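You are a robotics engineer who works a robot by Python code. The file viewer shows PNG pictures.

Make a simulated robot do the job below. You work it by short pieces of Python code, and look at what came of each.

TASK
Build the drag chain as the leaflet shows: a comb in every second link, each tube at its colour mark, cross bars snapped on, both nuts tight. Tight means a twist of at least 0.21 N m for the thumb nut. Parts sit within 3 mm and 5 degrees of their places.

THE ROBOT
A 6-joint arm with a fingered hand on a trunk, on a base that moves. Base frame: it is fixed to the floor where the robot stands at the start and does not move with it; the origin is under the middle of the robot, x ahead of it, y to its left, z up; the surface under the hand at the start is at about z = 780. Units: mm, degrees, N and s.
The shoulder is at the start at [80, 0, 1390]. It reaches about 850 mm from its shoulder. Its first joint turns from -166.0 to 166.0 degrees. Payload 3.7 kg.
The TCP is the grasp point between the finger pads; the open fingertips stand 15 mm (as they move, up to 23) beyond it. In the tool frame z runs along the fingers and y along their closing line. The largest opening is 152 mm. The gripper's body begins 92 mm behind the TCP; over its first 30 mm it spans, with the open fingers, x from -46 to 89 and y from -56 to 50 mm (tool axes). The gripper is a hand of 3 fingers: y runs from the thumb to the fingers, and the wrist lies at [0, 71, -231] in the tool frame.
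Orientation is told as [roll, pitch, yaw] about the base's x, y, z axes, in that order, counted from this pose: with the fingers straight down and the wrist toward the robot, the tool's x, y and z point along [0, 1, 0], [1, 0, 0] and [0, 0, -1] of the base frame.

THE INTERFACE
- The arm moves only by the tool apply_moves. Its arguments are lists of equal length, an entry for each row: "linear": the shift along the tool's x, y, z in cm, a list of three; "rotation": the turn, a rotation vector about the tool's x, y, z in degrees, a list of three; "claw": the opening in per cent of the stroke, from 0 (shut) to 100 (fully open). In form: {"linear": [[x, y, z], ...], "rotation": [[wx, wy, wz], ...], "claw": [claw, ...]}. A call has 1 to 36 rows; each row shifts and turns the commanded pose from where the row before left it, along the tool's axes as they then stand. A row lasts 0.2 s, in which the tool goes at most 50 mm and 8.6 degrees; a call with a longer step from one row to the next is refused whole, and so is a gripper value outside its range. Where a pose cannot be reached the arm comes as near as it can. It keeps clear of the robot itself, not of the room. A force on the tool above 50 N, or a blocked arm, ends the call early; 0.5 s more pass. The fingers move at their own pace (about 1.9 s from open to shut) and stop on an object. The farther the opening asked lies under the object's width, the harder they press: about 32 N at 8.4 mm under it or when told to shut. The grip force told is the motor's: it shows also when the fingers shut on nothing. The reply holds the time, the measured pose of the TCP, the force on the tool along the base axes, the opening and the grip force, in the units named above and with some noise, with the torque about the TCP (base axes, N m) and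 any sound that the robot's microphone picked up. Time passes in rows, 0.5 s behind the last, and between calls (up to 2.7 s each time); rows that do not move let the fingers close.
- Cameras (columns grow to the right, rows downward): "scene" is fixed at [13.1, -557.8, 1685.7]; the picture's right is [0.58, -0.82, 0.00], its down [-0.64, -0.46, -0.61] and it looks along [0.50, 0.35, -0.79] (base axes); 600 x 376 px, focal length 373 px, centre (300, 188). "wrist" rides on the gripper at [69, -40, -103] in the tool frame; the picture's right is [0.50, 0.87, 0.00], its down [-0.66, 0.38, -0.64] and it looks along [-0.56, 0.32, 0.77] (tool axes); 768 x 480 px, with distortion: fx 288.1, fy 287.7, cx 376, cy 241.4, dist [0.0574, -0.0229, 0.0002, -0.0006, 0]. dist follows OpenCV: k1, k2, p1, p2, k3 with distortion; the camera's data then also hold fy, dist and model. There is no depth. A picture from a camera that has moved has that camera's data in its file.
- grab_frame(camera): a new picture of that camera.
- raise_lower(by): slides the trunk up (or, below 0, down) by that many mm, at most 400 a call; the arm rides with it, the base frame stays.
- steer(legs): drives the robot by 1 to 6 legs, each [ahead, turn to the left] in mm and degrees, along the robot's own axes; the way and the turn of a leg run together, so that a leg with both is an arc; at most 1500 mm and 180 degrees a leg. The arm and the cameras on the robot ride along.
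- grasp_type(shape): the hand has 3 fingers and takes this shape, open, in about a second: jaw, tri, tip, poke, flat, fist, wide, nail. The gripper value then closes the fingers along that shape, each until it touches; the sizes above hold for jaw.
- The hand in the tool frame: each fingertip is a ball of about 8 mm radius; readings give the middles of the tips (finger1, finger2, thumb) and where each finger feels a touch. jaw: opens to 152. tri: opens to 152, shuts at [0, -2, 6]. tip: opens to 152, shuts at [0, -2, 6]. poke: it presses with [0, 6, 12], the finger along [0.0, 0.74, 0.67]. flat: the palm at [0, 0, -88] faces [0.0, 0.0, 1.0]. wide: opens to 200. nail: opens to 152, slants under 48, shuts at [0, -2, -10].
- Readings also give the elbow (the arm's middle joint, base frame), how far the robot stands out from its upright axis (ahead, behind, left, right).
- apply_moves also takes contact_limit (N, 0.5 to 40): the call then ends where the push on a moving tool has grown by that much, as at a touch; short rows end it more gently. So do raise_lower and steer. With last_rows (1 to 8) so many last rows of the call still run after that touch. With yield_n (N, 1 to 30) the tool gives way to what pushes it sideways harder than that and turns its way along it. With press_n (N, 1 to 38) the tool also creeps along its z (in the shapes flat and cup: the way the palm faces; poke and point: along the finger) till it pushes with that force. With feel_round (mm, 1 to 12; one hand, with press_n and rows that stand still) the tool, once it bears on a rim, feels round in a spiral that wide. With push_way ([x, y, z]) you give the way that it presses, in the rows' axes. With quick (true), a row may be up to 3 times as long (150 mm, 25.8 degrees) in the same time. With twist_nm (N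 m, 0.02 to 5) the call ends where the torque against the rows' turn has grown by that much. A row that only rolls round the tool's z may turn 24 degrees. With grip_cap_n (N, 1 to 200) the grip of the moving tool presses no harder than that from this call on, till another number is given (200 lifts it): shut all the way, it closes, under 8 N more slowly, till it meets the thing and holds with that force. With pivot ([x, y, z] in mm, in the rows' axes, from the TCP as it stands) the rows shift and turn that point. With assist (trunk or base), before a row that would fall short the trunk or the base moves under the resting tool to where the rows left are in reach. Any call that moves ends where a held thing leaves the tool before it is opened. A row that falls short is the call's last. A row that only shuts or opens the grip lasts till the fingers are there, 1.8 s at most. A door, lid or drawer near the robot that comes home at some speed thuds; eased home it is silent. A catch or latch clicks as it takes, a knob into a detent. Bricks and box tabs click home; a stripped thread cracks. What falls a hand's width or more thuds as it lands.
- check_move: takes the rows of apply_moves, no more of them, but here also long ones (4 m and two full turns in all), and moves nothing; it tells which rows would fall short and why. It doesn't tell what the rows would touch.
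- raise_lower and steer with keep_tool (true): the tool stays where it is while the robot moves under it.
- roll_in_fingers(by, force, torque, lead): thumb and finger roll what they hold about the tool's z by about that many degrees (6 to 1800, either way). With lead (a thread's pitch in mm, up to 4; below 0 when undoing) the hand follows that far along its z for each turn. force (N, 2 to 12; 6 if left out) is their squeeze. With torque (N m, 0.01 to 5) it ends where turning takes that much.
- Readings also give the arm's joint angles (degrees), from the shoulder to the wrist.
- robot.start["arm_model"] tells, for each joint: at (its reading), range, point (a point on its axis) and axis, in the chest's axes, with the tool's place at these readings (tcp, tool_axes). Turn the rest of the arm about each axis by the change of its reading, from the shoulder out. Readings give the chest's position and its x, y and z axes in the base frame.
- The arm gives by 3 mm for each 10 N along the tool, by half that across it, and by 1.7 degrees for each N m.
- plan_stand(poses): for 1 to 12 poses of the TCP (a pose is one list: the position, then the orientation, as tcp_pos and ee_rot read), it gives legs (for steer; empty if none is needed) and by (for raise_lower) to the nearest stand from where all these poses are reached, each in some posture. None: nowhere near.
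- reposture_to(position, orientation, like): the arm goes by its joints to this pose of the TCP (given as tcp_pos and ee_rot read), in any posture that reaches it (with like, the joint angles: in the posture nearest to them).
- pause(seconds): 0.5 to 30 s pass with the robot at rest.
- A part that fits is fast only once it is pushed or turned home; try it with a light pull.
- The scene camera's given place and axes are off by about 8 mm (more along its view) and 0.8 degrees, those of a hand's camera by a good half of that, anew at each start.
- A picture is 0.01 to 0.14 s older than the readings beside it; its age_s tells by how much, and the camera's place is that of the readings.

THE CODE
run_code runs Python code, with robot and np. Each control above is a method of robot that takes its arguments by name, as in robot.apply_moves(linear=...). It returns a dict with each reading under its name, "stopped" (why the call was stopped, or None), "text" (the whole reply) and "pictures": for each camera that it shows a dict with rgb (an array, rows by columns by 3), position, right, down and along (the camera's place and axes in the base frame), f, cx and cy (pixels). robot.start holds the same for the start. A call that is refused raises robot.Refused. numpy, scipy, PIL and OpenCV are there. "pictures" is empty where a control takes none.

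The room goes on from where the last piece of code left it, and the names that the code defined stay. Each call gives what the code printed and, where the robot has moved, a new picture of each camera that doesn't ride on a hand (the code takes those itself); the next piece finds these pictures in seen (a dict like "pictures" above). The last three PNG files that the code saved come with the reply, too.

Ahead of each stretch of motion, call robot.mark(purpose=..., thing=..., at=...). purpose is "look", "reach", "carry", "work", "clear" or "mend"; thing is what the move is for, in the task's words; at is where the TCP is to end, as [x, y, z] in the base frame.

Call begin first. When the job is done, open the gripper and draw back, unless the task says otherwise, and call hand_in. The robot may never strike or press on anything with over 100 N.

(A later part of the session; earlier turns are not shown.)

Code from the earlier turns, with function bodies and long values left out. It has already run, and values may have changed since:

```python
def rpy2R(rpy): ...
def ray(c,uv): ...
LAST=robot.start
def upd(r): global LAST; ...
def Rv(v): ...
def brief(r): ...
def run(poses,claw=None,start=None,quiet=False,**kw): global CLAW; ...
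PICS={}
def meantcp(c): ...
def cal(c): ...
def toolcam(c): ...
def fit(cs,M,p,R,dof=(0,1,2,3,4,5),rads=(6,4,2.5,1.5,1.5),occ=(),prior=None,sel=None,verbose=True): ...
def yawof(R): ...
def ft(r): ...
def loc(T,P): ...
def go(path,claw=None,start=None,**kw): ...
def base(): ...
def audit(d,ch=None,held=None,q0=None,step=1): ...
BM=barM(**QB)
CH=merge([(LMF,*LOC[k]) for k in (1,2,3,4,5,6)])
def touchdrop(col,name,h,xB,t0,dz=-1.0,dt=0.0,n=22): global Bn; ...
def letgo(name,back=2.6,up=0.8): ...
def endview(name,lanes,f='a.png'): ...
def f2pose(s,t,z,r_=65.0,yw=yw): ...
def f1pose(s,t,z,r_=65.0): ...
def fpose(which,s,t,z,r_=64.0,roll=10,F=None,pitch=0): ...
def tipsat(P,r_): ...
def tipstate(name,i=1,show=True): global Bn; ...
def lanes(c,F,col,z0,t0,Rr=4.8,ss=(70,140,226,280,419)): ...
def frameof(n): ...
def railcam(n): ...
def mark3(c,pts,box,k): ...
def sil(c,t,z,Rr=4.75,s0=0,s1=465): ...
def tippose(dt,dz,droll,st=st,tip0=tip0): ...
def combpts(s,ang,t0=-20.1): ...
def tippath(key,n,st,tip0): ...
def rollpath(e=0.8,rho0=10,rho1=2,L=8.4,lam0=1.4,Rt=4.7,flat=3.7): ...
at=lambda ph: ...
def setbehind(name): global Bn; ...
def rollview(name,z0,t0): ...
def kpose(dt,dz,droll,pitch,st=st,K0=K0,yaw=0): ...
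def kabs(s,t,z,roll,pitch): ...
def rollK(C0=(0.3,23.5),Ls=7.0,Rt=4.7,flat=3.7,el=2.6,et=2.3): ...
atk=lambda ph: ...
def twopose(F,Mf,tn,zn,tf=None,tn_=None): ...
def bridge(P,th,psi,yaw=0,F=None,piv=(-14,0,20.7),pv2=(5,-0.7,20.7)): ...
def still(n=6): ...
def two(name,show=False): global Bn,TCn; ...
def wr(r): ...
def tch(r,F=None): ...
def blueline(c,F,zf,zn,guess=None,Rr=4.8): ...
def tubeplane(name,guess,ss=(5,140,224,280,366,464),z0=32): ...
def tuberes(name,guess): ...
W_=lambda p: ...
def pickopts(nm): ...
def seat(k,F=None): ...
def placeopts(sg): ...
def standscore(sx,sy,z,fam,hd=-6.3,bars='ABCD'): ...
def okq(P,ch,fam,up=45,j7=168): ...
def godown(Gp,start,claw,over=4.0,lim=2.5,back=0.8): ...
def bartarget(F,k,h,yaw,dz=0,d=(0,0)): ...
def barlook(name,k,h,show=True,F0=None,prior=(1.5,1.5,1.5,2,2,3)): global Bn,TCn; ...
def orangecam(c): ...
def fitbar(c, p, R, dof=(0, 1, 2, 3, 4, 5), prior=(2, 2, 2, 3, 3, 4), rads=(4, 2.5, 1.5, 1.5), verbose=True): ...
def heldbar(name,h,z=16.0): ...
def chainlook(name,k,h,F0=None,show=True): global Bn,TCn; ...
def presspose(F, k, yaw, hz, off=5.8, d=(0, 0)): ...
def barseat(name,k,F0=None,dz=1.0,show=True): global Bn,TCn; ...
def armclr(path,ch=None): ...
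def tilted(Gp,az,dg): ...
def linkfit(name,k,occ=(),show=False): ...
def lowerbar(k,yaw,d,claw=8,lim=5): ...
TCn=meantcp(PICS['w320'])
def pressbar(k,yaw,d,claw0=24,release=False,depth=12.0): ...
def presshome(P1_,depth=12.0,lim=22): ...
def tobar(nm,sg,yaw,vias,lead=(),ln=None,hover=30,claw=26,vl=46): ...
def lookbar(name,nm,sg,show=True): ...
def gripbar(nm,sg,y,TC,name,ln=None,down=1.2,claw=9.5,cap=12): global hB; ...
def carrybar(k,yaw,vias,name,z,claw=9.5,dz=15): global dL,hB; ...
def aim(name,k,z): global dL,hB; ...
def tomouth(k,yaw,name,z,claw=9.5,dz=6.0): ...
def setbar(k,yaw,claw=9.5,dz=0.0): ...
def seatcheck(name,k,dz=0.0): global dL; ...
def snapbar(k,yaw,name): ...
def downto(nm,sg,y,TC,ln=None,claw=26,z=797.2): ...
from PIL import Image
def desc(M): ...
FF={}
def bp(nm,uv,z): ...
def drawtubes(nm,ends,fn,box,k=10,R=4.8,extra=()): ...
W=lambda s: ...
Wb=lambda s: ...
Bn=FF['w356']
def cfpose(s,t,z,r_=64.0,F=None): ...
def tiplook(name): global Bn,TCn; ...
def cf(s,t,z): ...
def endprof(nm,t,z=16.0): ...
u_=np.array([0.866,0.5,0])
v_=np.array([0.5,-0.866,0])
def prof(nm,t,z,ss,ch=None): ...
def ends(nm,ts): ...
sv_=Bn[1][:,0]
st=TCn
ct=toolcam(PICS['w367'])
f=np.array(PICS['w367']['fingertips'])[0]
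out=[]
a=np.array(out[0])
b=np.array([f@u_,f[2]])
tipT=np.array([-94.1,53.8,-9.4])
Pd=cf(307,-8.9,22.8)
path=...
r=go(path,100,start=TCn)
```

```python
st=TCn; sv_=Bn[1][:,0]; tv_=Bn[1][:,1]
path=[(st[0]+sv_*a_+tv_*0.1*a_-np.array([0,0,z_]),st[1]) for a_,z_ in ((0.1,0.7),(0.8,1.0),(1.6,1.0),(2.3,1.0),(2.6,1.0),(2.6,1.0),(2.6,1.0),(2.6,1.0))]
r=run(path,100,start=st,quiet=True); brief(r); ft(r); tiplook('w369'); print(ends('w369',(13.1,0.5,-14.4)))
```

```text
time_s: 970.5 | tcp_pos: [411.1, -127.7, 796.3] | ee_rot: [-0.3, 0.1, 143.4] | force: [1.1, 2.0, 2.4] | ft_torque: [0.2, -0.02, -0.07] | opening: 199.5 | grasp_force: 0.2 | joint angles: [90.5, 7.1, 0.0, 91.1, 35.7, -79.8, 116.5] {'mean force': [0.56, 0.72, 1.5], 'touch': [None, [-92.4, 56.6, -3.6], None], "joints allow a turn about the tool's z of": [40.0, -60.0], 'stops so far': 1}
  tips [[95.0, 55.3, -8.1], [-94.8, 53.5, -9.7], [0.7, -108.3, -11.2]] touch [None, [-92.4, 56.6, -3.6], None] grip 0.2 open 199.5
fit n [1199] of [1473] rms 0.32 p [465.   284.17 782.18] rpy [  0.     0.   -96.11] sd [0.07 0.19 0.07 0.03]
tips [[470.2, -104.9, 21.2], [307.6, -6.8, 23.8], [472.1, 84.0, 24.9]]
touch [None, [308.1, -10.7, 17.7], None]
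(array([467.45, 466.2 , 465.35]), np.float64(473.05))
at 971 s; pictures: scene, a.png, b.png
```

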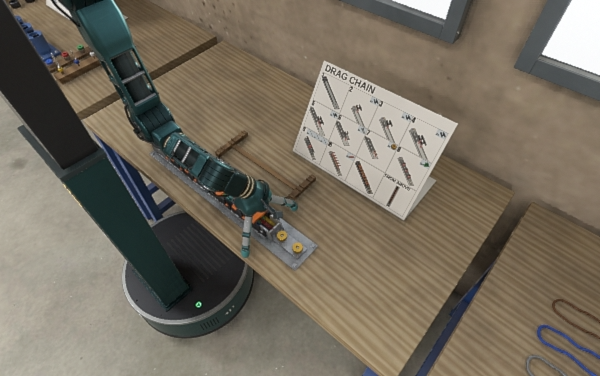

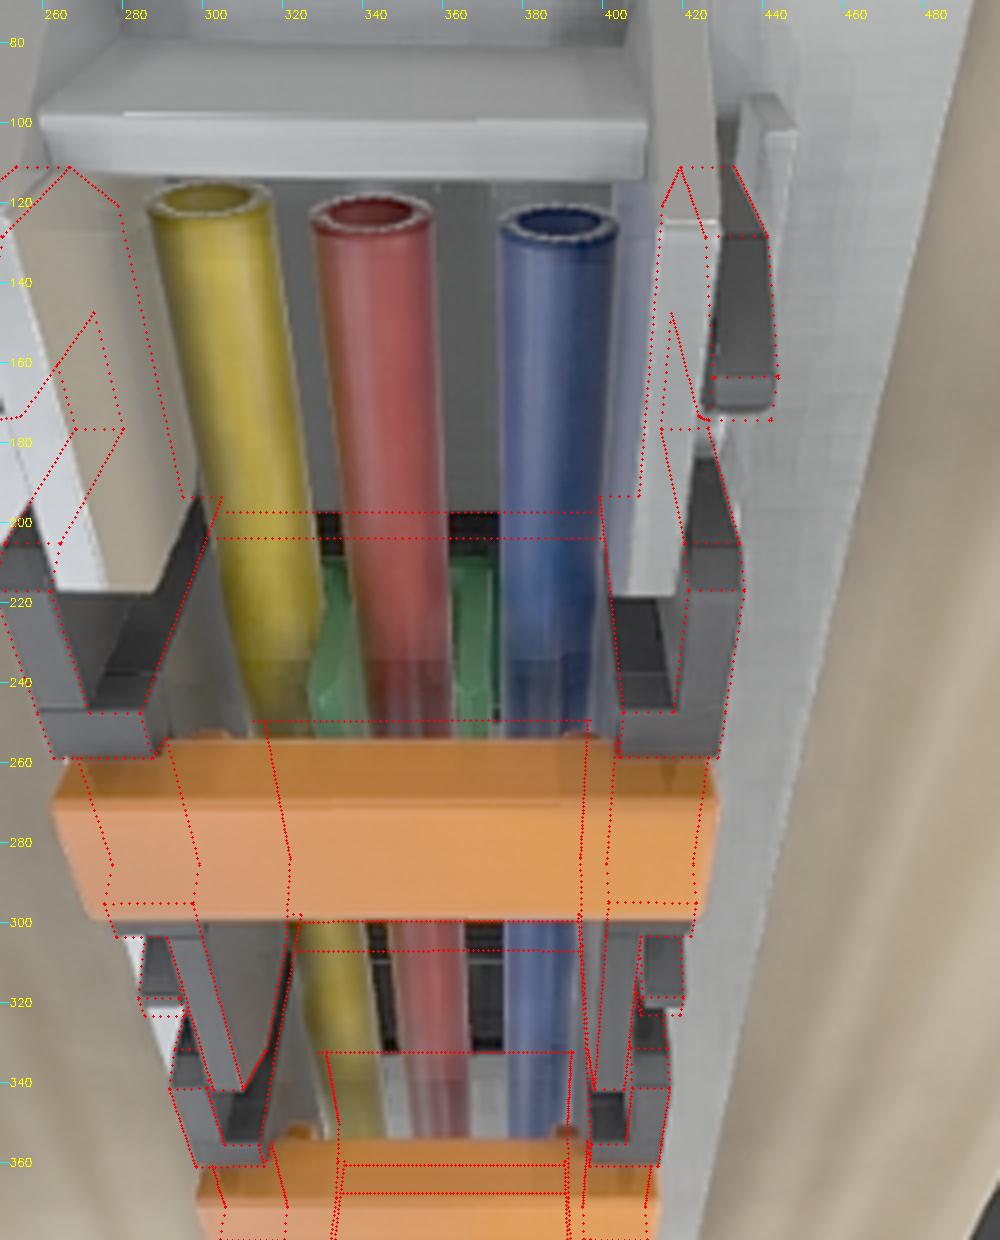

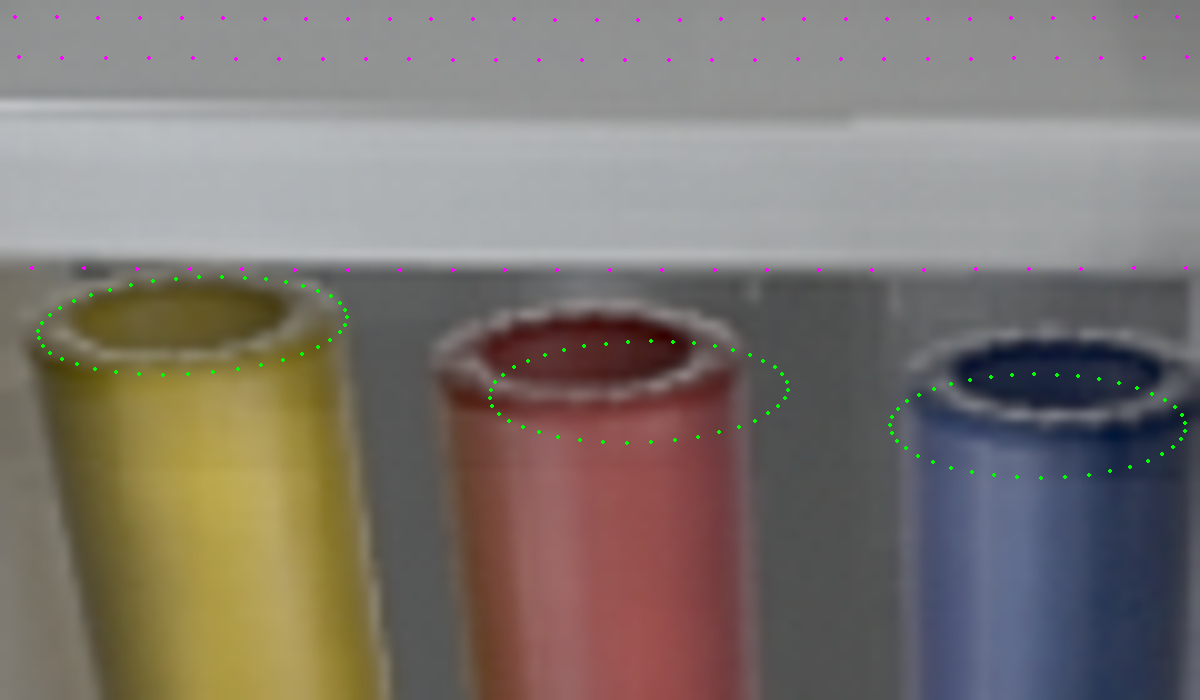

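```python
st=TCn
path=[(st[0]+sv_*a_-tv_*b_-np.array([0,0,z_]),st[1]) for a_,b_,z_ in ((0.2,0.5,0.5),(1.0,0.9,0.8),(1.9,1.0,0.8),(2.6,1.0,0.8),(3.0,1.0,0.8),(3.0,1.0,0.8),(3.0,1.0,0.8),(3.0,1.0,0.8))]
r=run(path,100,start=st,quiet=True); brief(r); ft(r); tiplook('w370'); print(ends('w370',(13.1,0.5,-14.4)))
```

```text
time_s: 972.2 | tcp_pos: [410.3, -131.1, 795.5] | ee_rot: [-0.5, -0.2, 143.0] | force: [1.4, 1.1, 3.7] | ft_torque: [0.29, 0.01, -0.19] | opening: 200.0 | grasp_force: 0.1 | joint angles: [90.6, 7.5, 0.0, 90.3, 35.7, -79.7, 116.6] {'mean force': [2.27, 1.3, 2.66], 'touch': [None, [-93.2, 56.4, -3.6], None], "joints allow a turn about the tool's z of": [40.0, -60.0], 'stops so far': 1}
  tips [[95.0, 55.3, -8.1], [-93.4, 55.4, -8.7], [0.7, -108.3, -11.2]] touch [None, [-93.2, 56.4, -3.6], None] grip 0.1 open 200.0
fit n [1146] of [1439] rms 0.32 p [466.04 283.66 782.83] rpy [  0.    0.  -96.2] sd [0.08 0.19 0.07 0.03]
tips [[471.8, -106.1, 20.2], [309.9, -9.7, 22.5], [474.6, 82.7, 23.7]]
touch [None, [309.5, -10.7, 17.4], None]
(array([467.4 , 466.4 , 465.35]), np.float64(473.0))
at 972 s; pictures: scene, a.png, b.png
```

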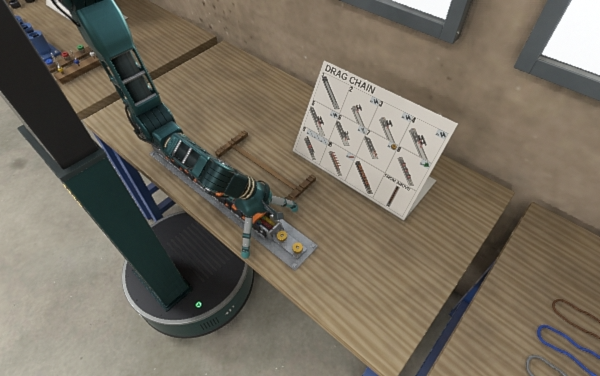

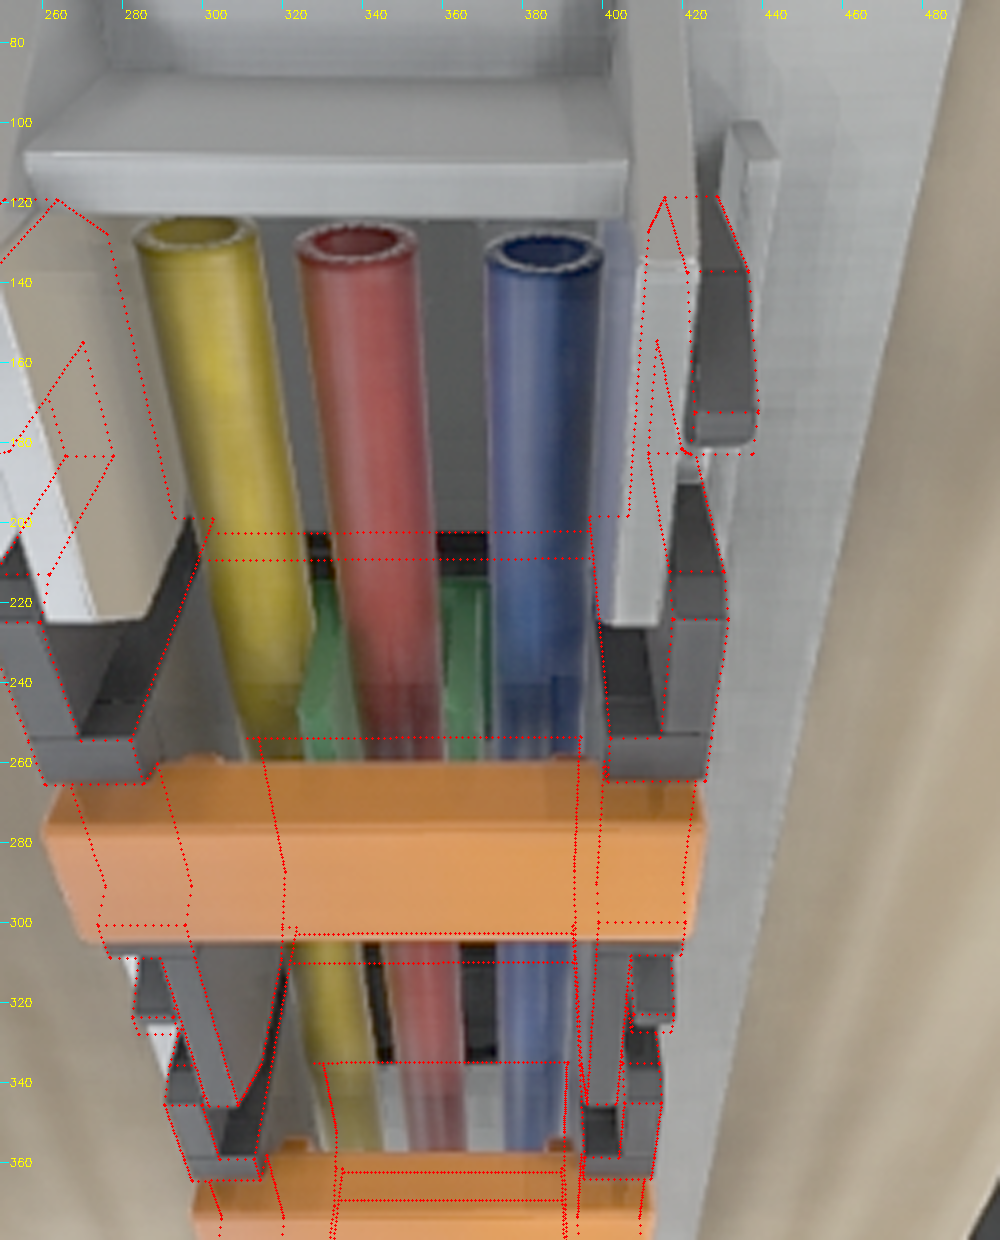

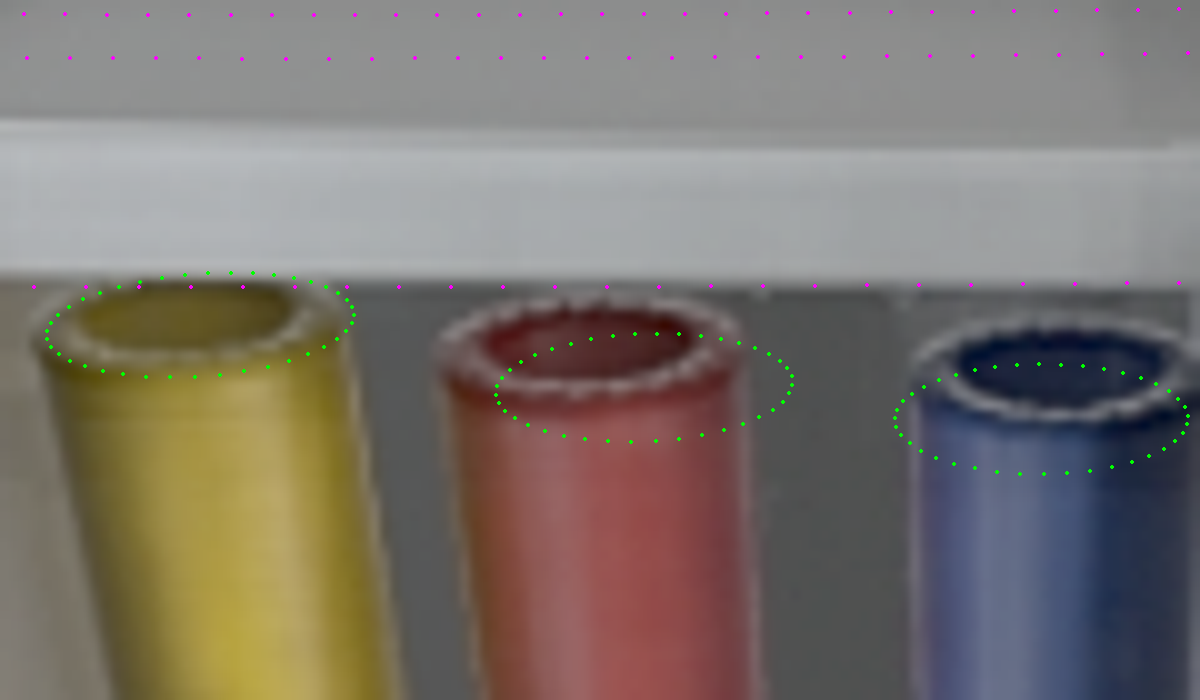

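```python
names=['w367','w368','w369','w370']
ims=[np.array(Image.fromarray((255*(PICS[n]['rgb'][360:480,348:400]/255.)**0.9).astype(np.uint8)).resize((52*8,120*8),Image.BICUBIC)) for n in names]
im=np.hstack(ims); im[::80]=[255,0,0]; im[:,::52*4]=[255,255,0]; Image.fromarray(im).save('a.png')
for n in names:
    c=cal(n); F_=fit(c,CH,FF[n][0],FF[n][1],dof=(0,1,2,3,4,5),rads=(2.5,1.5,1.5),occ=[(BM,*seat(k,FF[n])) for k in range(1,7)],verbose=False); TC_=meantcp(PICS[n])
    print(n,loc(F_,TC_[0]+TC_[1]@np.array([-94.1,53.8,-9.4])).round(2),loc(FF[n],TC_[0]+TC_[1]@np.array([-94.1,53.8,-9.4])).round(2))
```

```text
w367 [[306.3   -8.95  73.73]] [[306.39  -8.98  73.75]]
w368 [[306.32  -8.06  23.6 ]] [[306.33  -8.07  23.69]]
w369 [[308.06  -7.34  23.39]] [[308.1   -7.45  23.49]]
w370 [[310.12  -7.88  23.  ]] [[310.15  -8.    23.15]]
at 972 s; pictures: a.png
```

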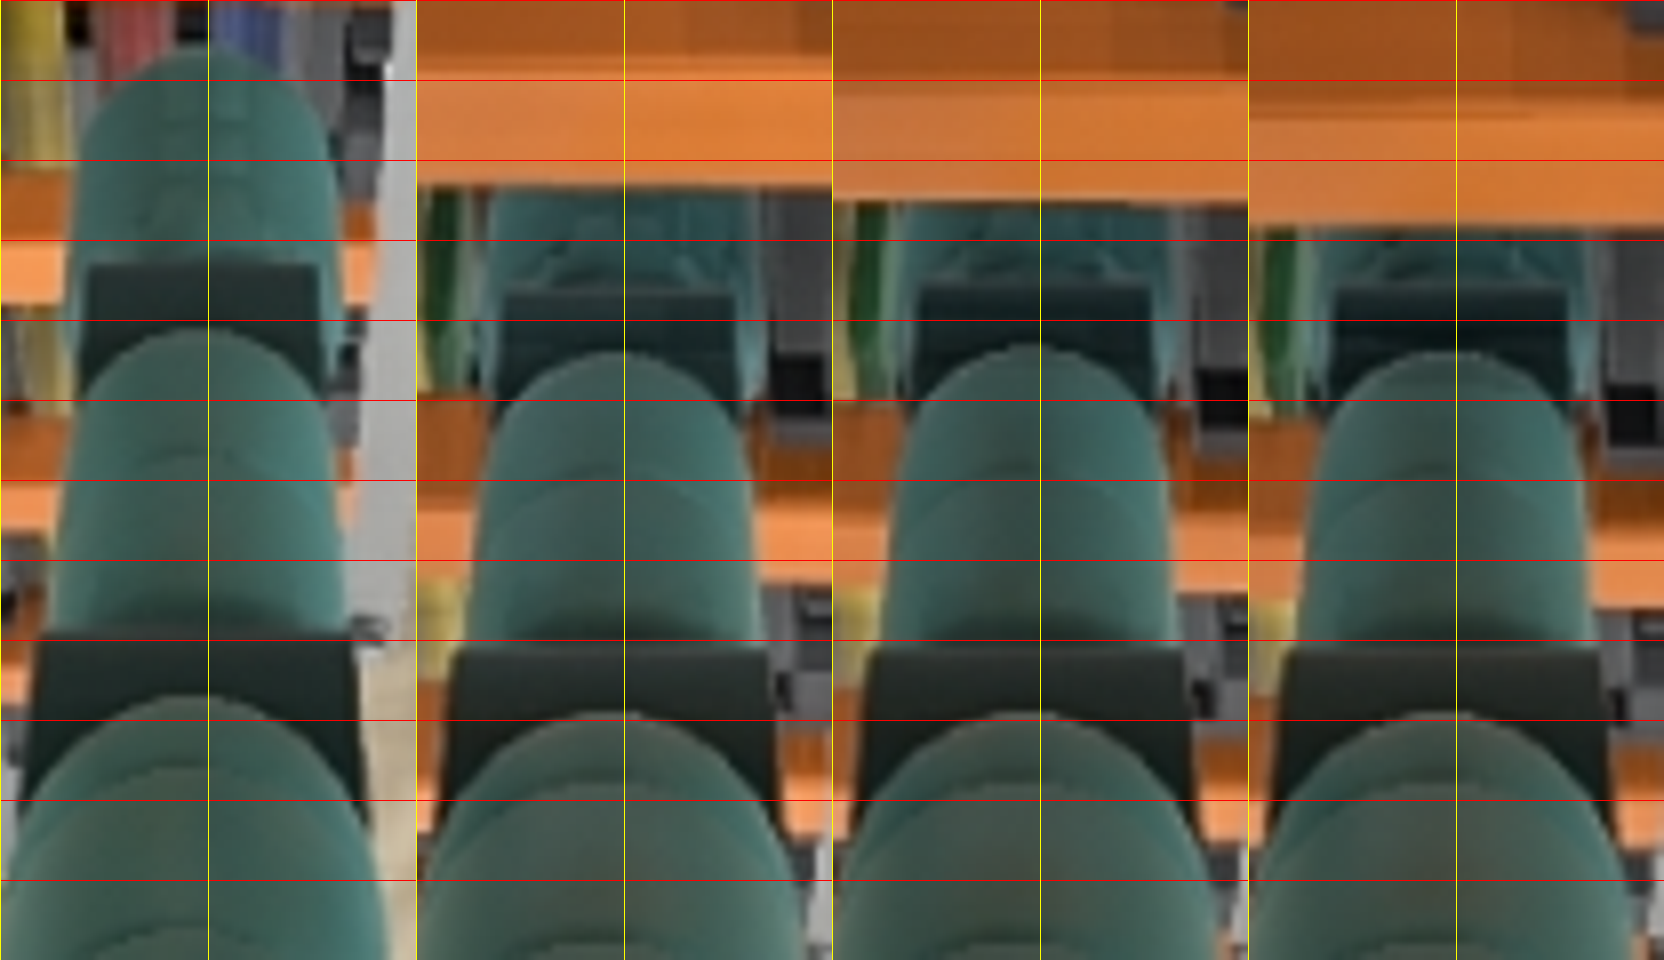

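```python
st=TCn
path=[(st[0]+sv_*a_+tv_*b_-np.array([0,0,z_]),st[1]) for a_,b_,z_ in ((0.1,0.6,0.3),(0.7,1.3,0.6),(1.5,1.9,0.9),(2.3,2.4,1.1),(2.8,2.7,1.2),(2.8,2.7,1.2),(2.8,2.7,1.2),(2.8,2.7,1.2))]
r=run(path,100,start=st,quiet=True); brief(r); ft(r); tiplook('w371'); print(ends('w371',(13.1,0.5,-14.4))); print(loc(Bn,TCn[0]+TCn[1]@tipT).round(2))
```

```text
time_s: 973.9 | tcp_pos: [413.4, -132.5, 794.7] | ee_rot: [-0.6, -0.2, 143.4] | force: [0.5, 2.5, 3.0] | ft_torque: [0.38, -0.05, 0.02] | opening: 200.0 | grasp_force: 0.0 | joint angles: [90.2, 8.2, 0.0, 89.3, 35.6, -79.4, 116.5] {'mean force': [0.19, 1.7, 3.26], 'touch': [None, [-93.9, 55.1, -3.9], None], "joints allow a turn about the tool's z of": [40.0, -70.0], 'stops so far': 1}
  tips [[95.0, 55.3, -8.1], [-93.4, 55.4, -8.7], [0.7, -108.3, -11.2]] touch [None, [-93.9, 55.1, -3.9], None] grip 0.0 open 200.0
fit n [1092] of [1386] rms 0.33 p [466.73 284.81 782.73] rpy [  0.     0.   -96.21] sd [0.09 0.2  0.07 0.03]
tips [[475.4, -103.8, 19.0], [313.0, -8.4, 21.6], [477.1, 85.0, 22.7]]
touch [None, [312.6, -7.9, 16.8], None]
(array([467.45, 467.65, 465.45]), np.float64(473.1))
[[313.19  -6.68  22.34]]
at 974 s; pictures: scene, a.png, b.png
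```

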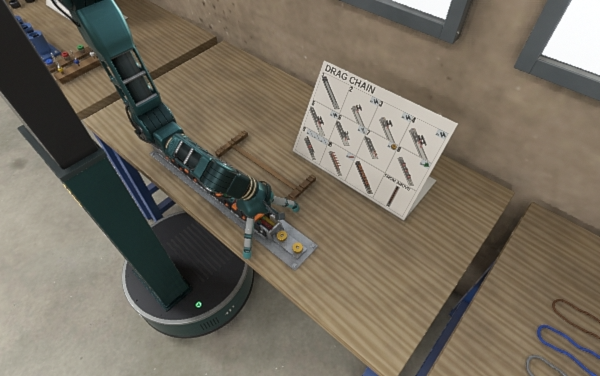

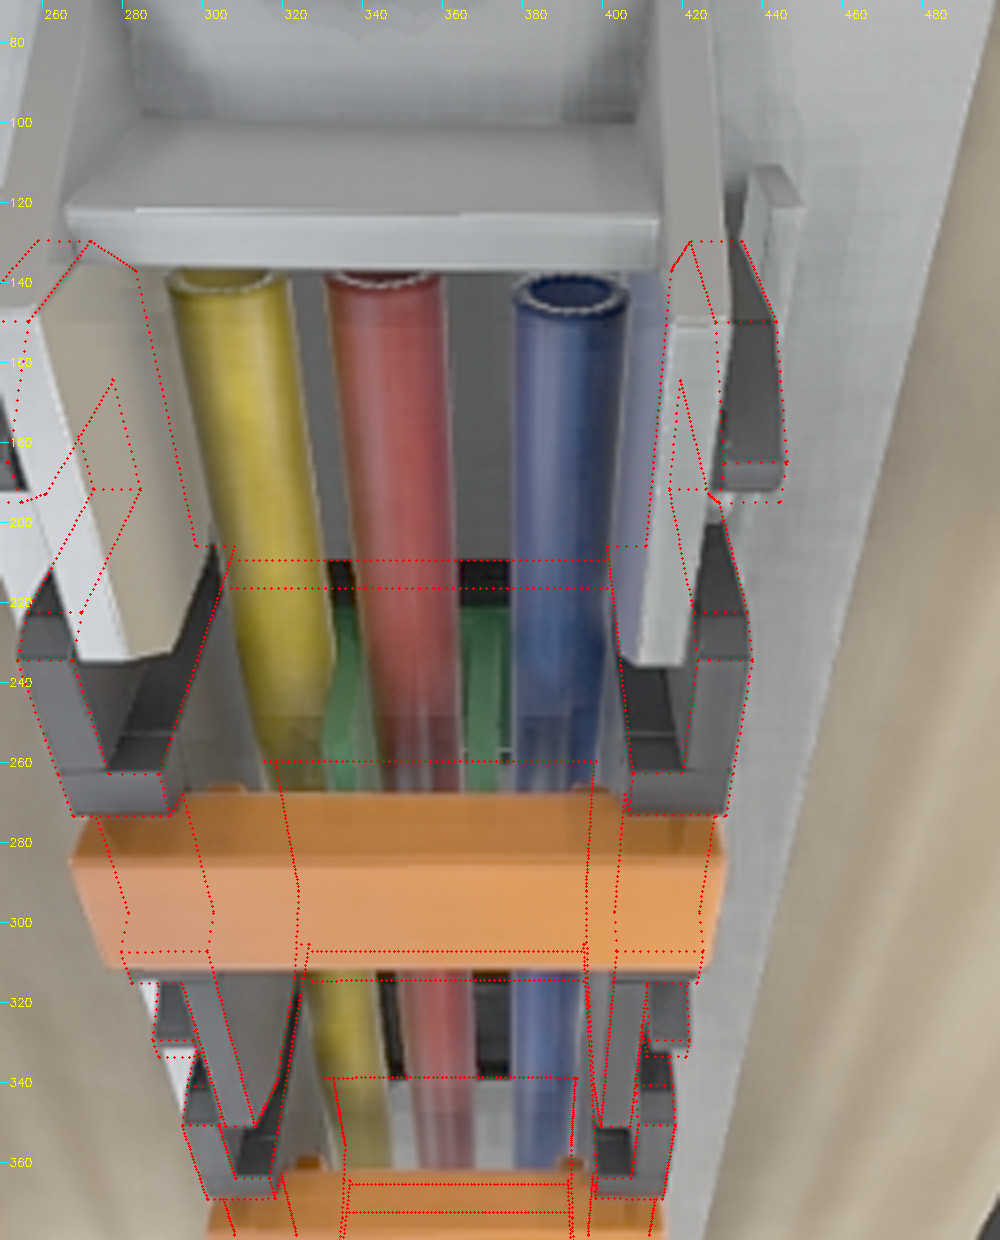

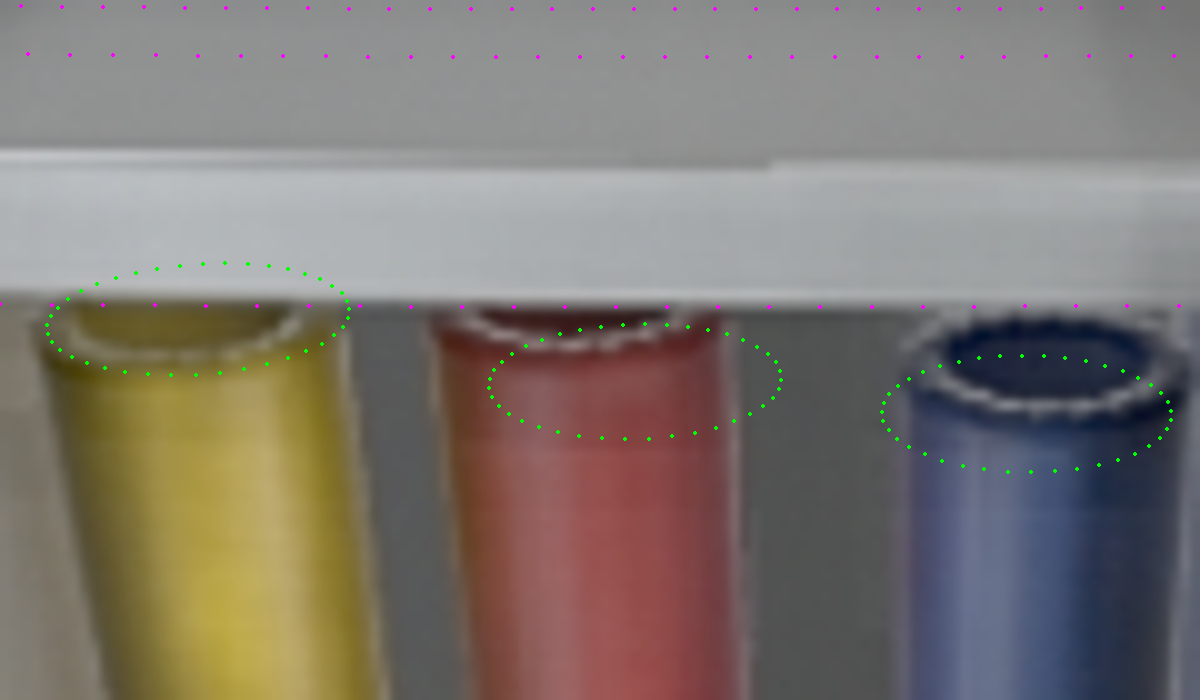

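```python
def cfr(s,t,z,roll=-5):
    R=Rv(Bn[1][:,0]*roll)@rpy2R([0,0,yawof(Bn[1])-120]); return Bn[0]+Bn[1]@[s,t,z]-R@tipT,R
P_=cfr(304,-10.4,22.5); print([loc(Bn,P_[0]+P_[1]@np.array(p))[0].round(1).tolist() for p in LAST['fingertips']])
st=TCn
path=[cfr(313,-6.8,25.5,0),cfr(312,-7.3,29,-0.8),cfr(309,-8.2,30.5,-2.5),cfr(305.5,-9.2,30.5,-4.3),cfr(304,-9.6,30,-5),cfr(304,-9.6,30,-5),cfr(304,-9.6,30,-5)]
r=run(path,100,start=st,quiet=True); brief(r); ft(r); tiplook('w372'); print(ends('w372',(13.1,0.5,-14.4))); print(loc(Bn,TCn[0]+TCn[1]@tipT).round(2))
Image.fromarray((255*(PICS['w372']['rgb'][340:480,300:450]/255.)**0.8).astype(np.uint8)).resize((150*7,140*7),Image.BICUBIC).save('c.png')
```

```text
[[467.0, -106.0, 29.6], [303.8, -12.2, 22.0], [467.1, 82.4, 16.2]]
time_s: 975.4 | tcp_pos: [411.5, -125.6, 802.4] | ee_rot: [3.3, -3.9, 143.8] | force: [-0.8, -0.9, 0.1] | ft_torque: [-0.03, -0.03, -0.02] | opening: 200.1 | grasp_force: 0.0 | joint angles: [87.1, 5.9, 0.0, 94.9, 29.6, -79.8, 118.8] {'mean force': [0.18, 0.14, 0.11], "joints allow a turn about the tool's z of": [40.0, -60.0], 'stops so far': 1}
  tips [[95.0, 55.3, -8.1], [-95.7, 55.4, -8.6], [0.7, -108.3, -11.2]] touch None grip 0.0 open 200.1
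fit n [1143] of [1441] rms 0.32 p [465.98 284.96 782.01] rpy [  0.     0.   -96.13] sd [0.06 0.2  0.08 0.03]
tips [[468.7, -104.1, 37.3], [303.6, -9.3, 26.5], [468.9, 84.3, 23.6]]
(array([467.15, 468.65, 465.65]), np.float64(472.9))
[[305.72  -8.67  27.33]]
at 975 s; pictures: scene, a.png, b.png, c.png
```

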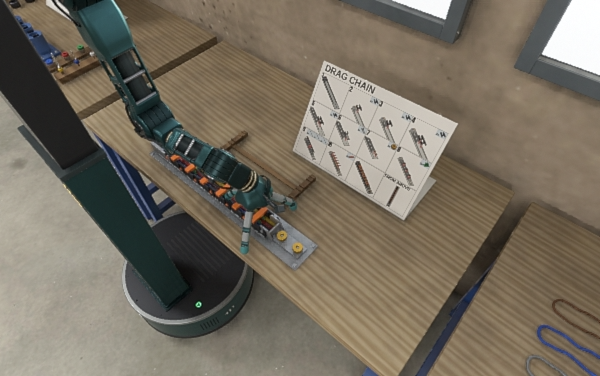

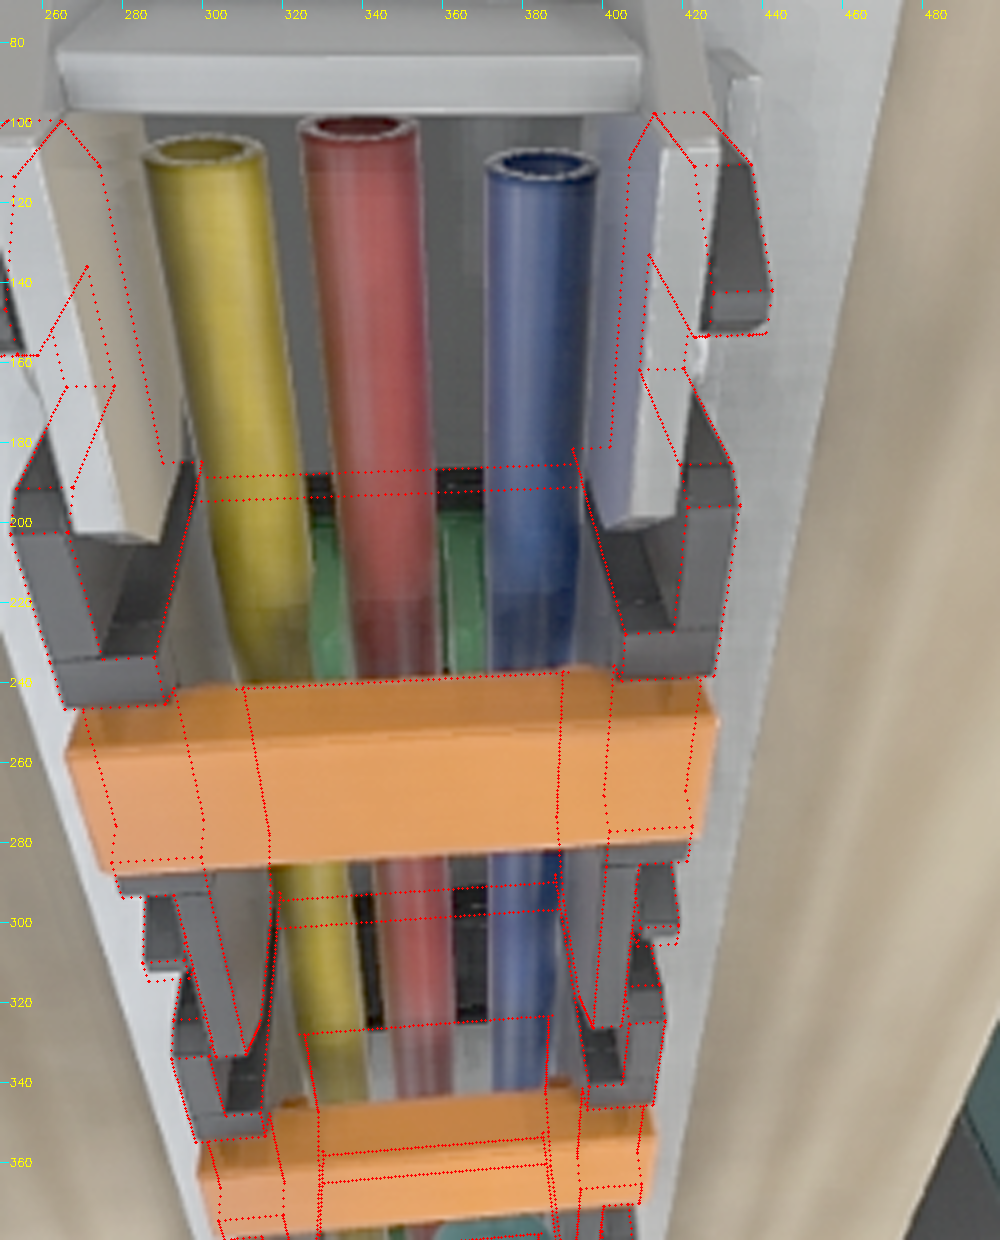

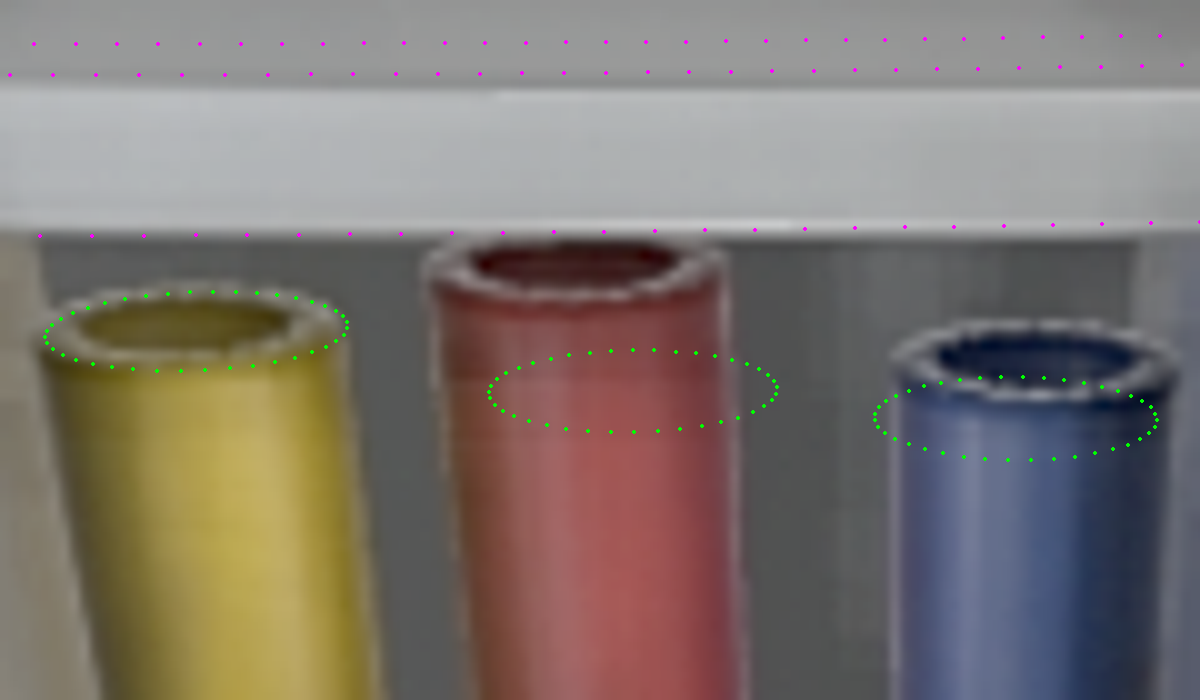

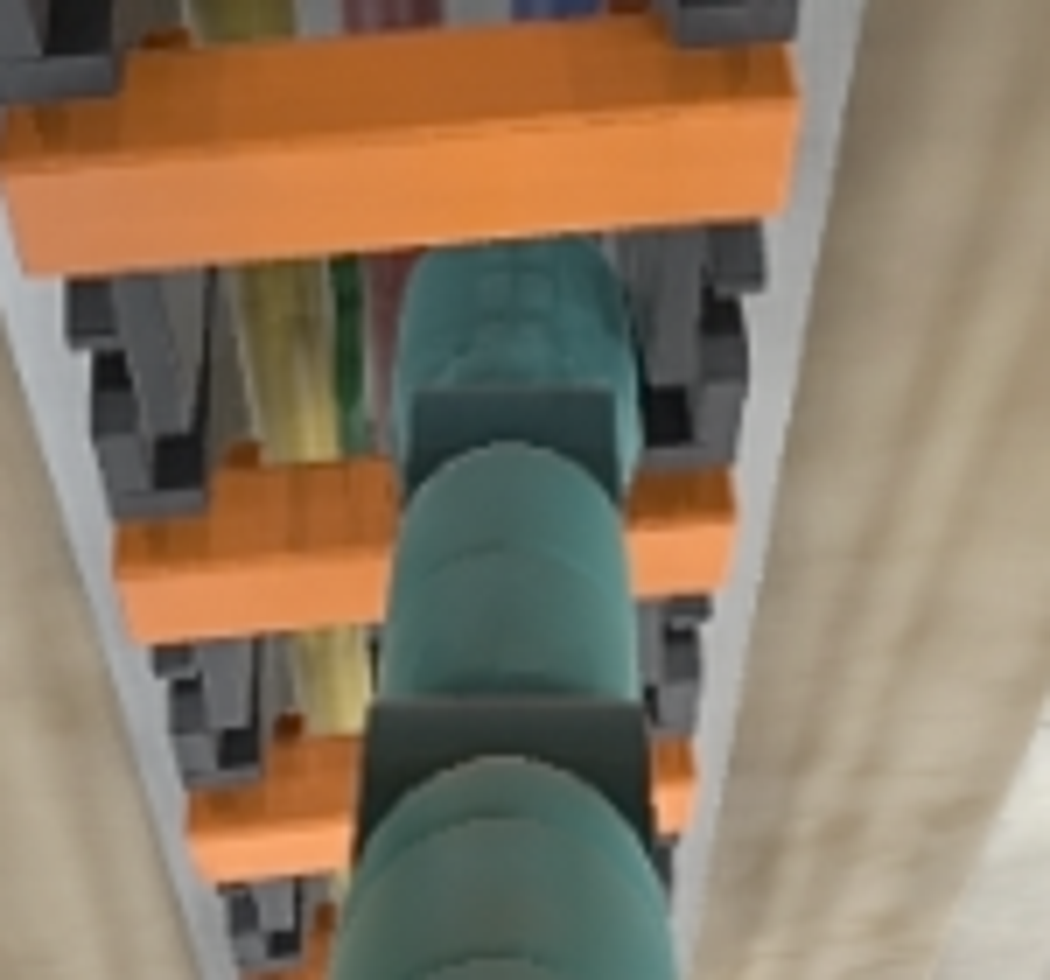

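```python
st=TCn
path=[cfr(305.3,-9.6,26.6),cfr(305,-10.2,25),cfr(305,-10.3,23.5)]+[cfr(305,-10.3,22.6)]*4
r=run(path,100,start=st,quiet=True); brief(r); ft(r); tiplook('w373'); print(ends('w373',(13.1,0.5,-14.4))); print(loc(Bn,TCn[0]+TCn[1]@tipT).round(2),(Bn[1].T@np.array(r['mean force'])).round(2))
```

```text
time_s: 977.1 | tcp_pos: [409.6, -124.1, 796.8] | ee_rot: [1.8, -4.9, 143.9] | force: [0.6, -0.1, 2.4] | ft_torque: [0.2, -0.03, -0.03] | opening: 200.1 | grasp_force: 0.0 | joint angles: [87.4, 6.8, 0.0, 92.5, 29.8, -80.2, 118.7] {'mean force': [0.3, -0.16, 1.73], 'touch': [None, [-93.6, 55.5, -4.3], None], "joints allow a turn about the tool's z of": [40.0, -60.0], 'stops so far': 1}
  tips [[95.0, 55.3, -8.1], [-95.7, 55.4, -8.6], [0.7, -108.3, -11.2]] touch [None, [-93.6, 55.5, -4.3], None] grip 0.0 open 200.1
fit n [1099] of [1401] rms 0.34 p [465.45 284.95 782.02] rpy [  0.     0.   -96.17] sd [0.07 0.2  0.08 0.03]
tips [[468.3, -105.8, 29.3], [302.8, -11.2, 23.9], [467.9, 82.5, 15.7]]
touch [None, [304.5, -12.7, 19.7], None]
(array([467.25, 468.65, 465.7 ]), np.float64(472.9))
[[305.04 -10.54  24.63]] [0.13 0.32 1.73]
at 977 s; pictures: scene, a.png, b.png
```

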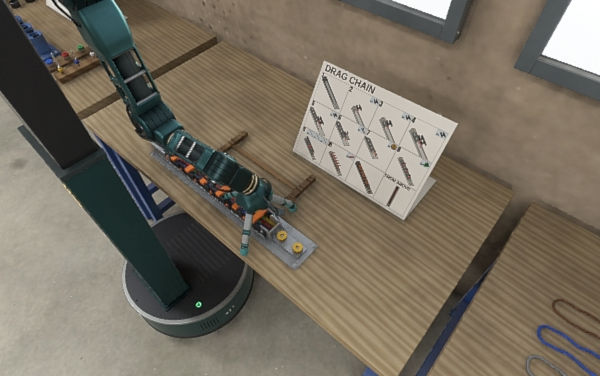

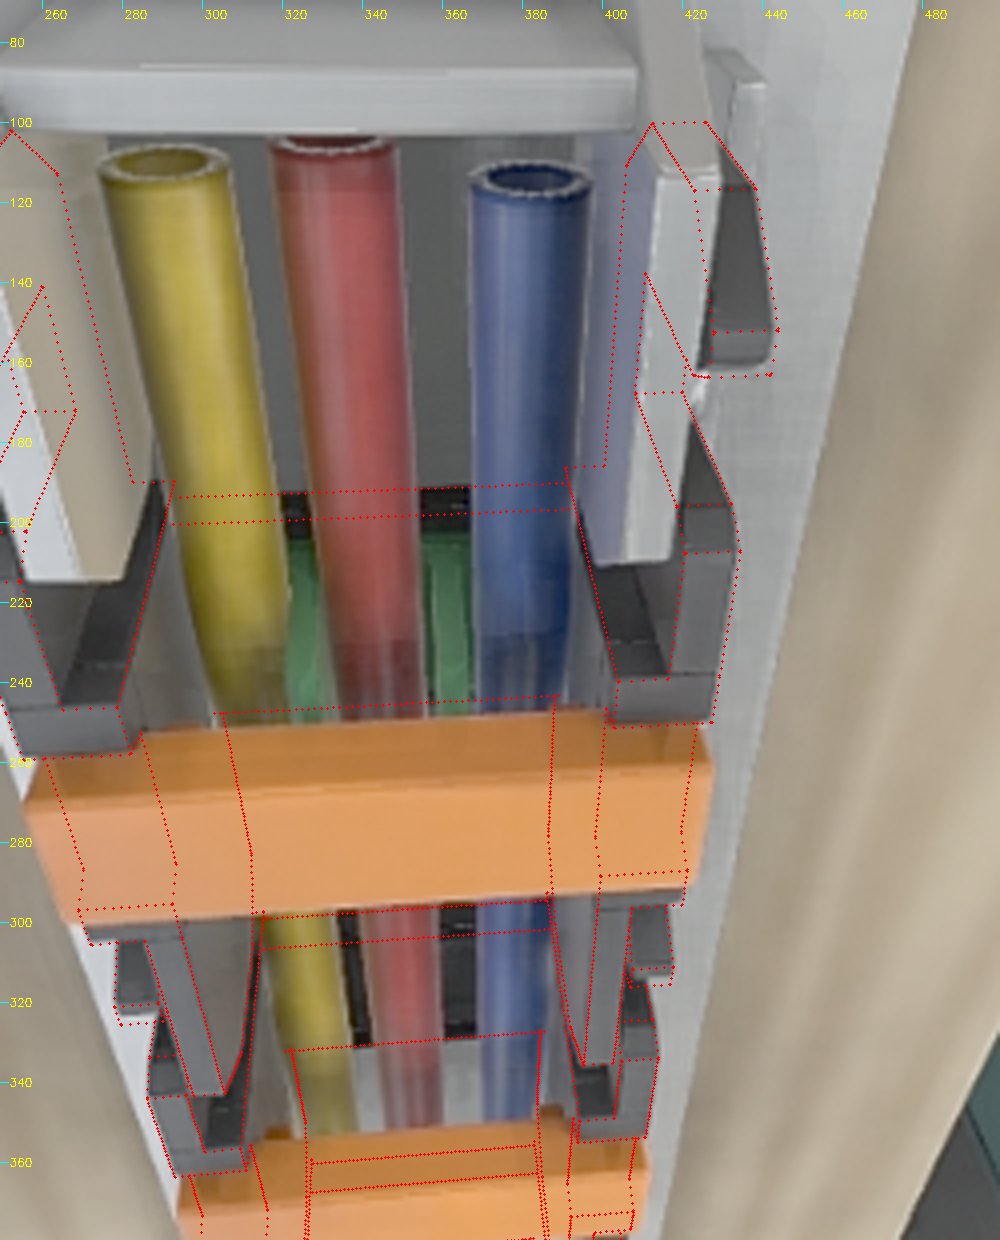

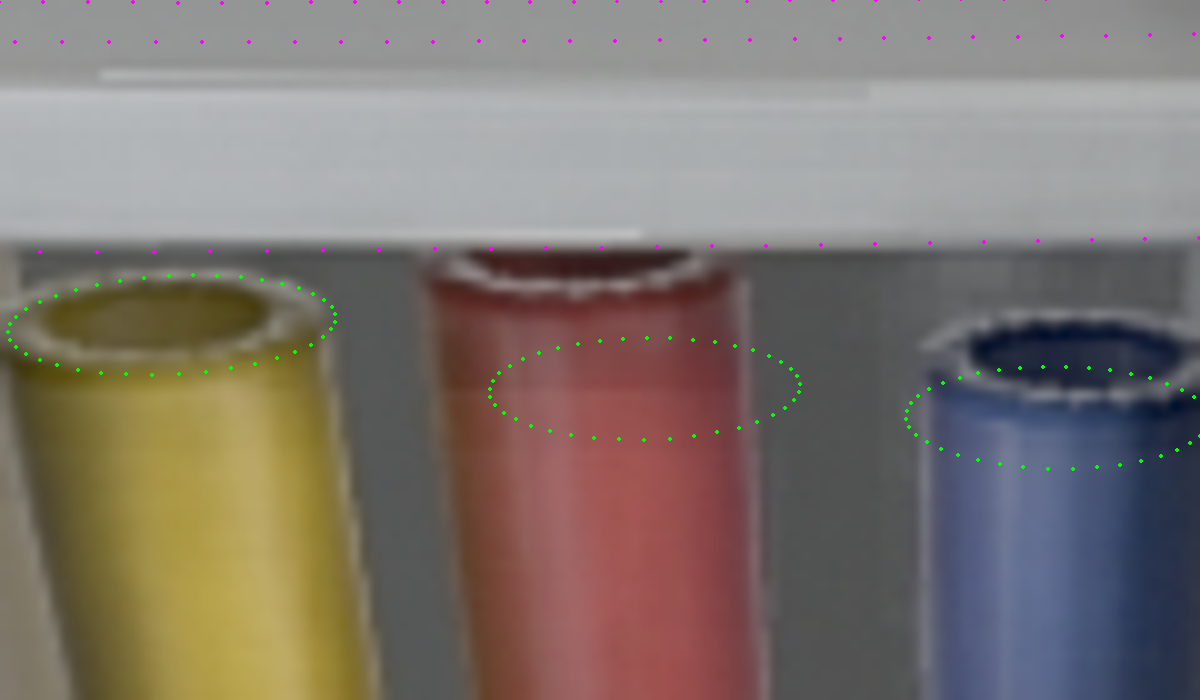

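```python
st=TCn; sv_=Bn[1][:,0]; tv_=Bn[1][:,1]
path=[(st[0]+sv_*a_+tv_*b_-np.array([0,0,z_]),st[1]) for a_,b_,z_ in ((0.2,0.3,0.5),(0.9,0.7,0.8),(1.7,1.1,1.0),(2.5,1.5,1.1),(3.0,1.8,1.2),(3.0,1.8,1.2),(3.0,1.8,1.2),(3.0,1.8,1.2))]
r=run(path,100,start=st,quiet=True); brief(r); ft(r); tiplook('w374'); print(ends('w374',(13.1,0.5,-14.4))); print(loc(Bn,TCn[0]+TCn[1]@tipT).round(2),(Bn[1].T@np.array(r['mean force'])).round(2))
```

```text
time_s: 978.8 | tcp_pos: [411.1, -127.6, 795.0] | ee_rot: [1.7, -4.9, 143.9] | force: [1.1, 0.8, 2.0] | ft_torque: [0.18, -0.02, -0.06] | opening: 200.1 | grasp_force: 0.2 | joint angles: [87.1, 7.3, 0.0, 91.7, 29.7, -79.8, 118.9] {'mean force': [0.61, -0.03, 1.05], 'touch': [None, [-92.6, 57.2, -2.6], None], "joints allow a turn about the tool's z of": [40.0, -60.0], 'stops so far': 1}
  tips [[95.0, 55.3, -8.1], [-95.7, 55.4, -8.6], [0.7, -108.3, -11.2]] touch [None, [-92.6, 57.2, -2.6], None] grip 0.2 open 200.1
fit n [1108] of [1384] rms 0.33 p [464.97 284.43 782.05] rpy [  0.     0.   -96.14] sd [0.08 0.21 0.08 0.03]
tips [[470.6, -103.9, 28.2], [305.2, -9.0, 22.8], [470.4, 84.5, 14.5]]
touch [None, [306.9, -12.7, 17.1], None]
(array([467.2, 468.7, 466.5]), np.float64(472.75))
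[[307.42  -8.39  23.49]] [-0.04  0.61  1.05]
at 979 s; pictures: scene, a.png, b.png
```

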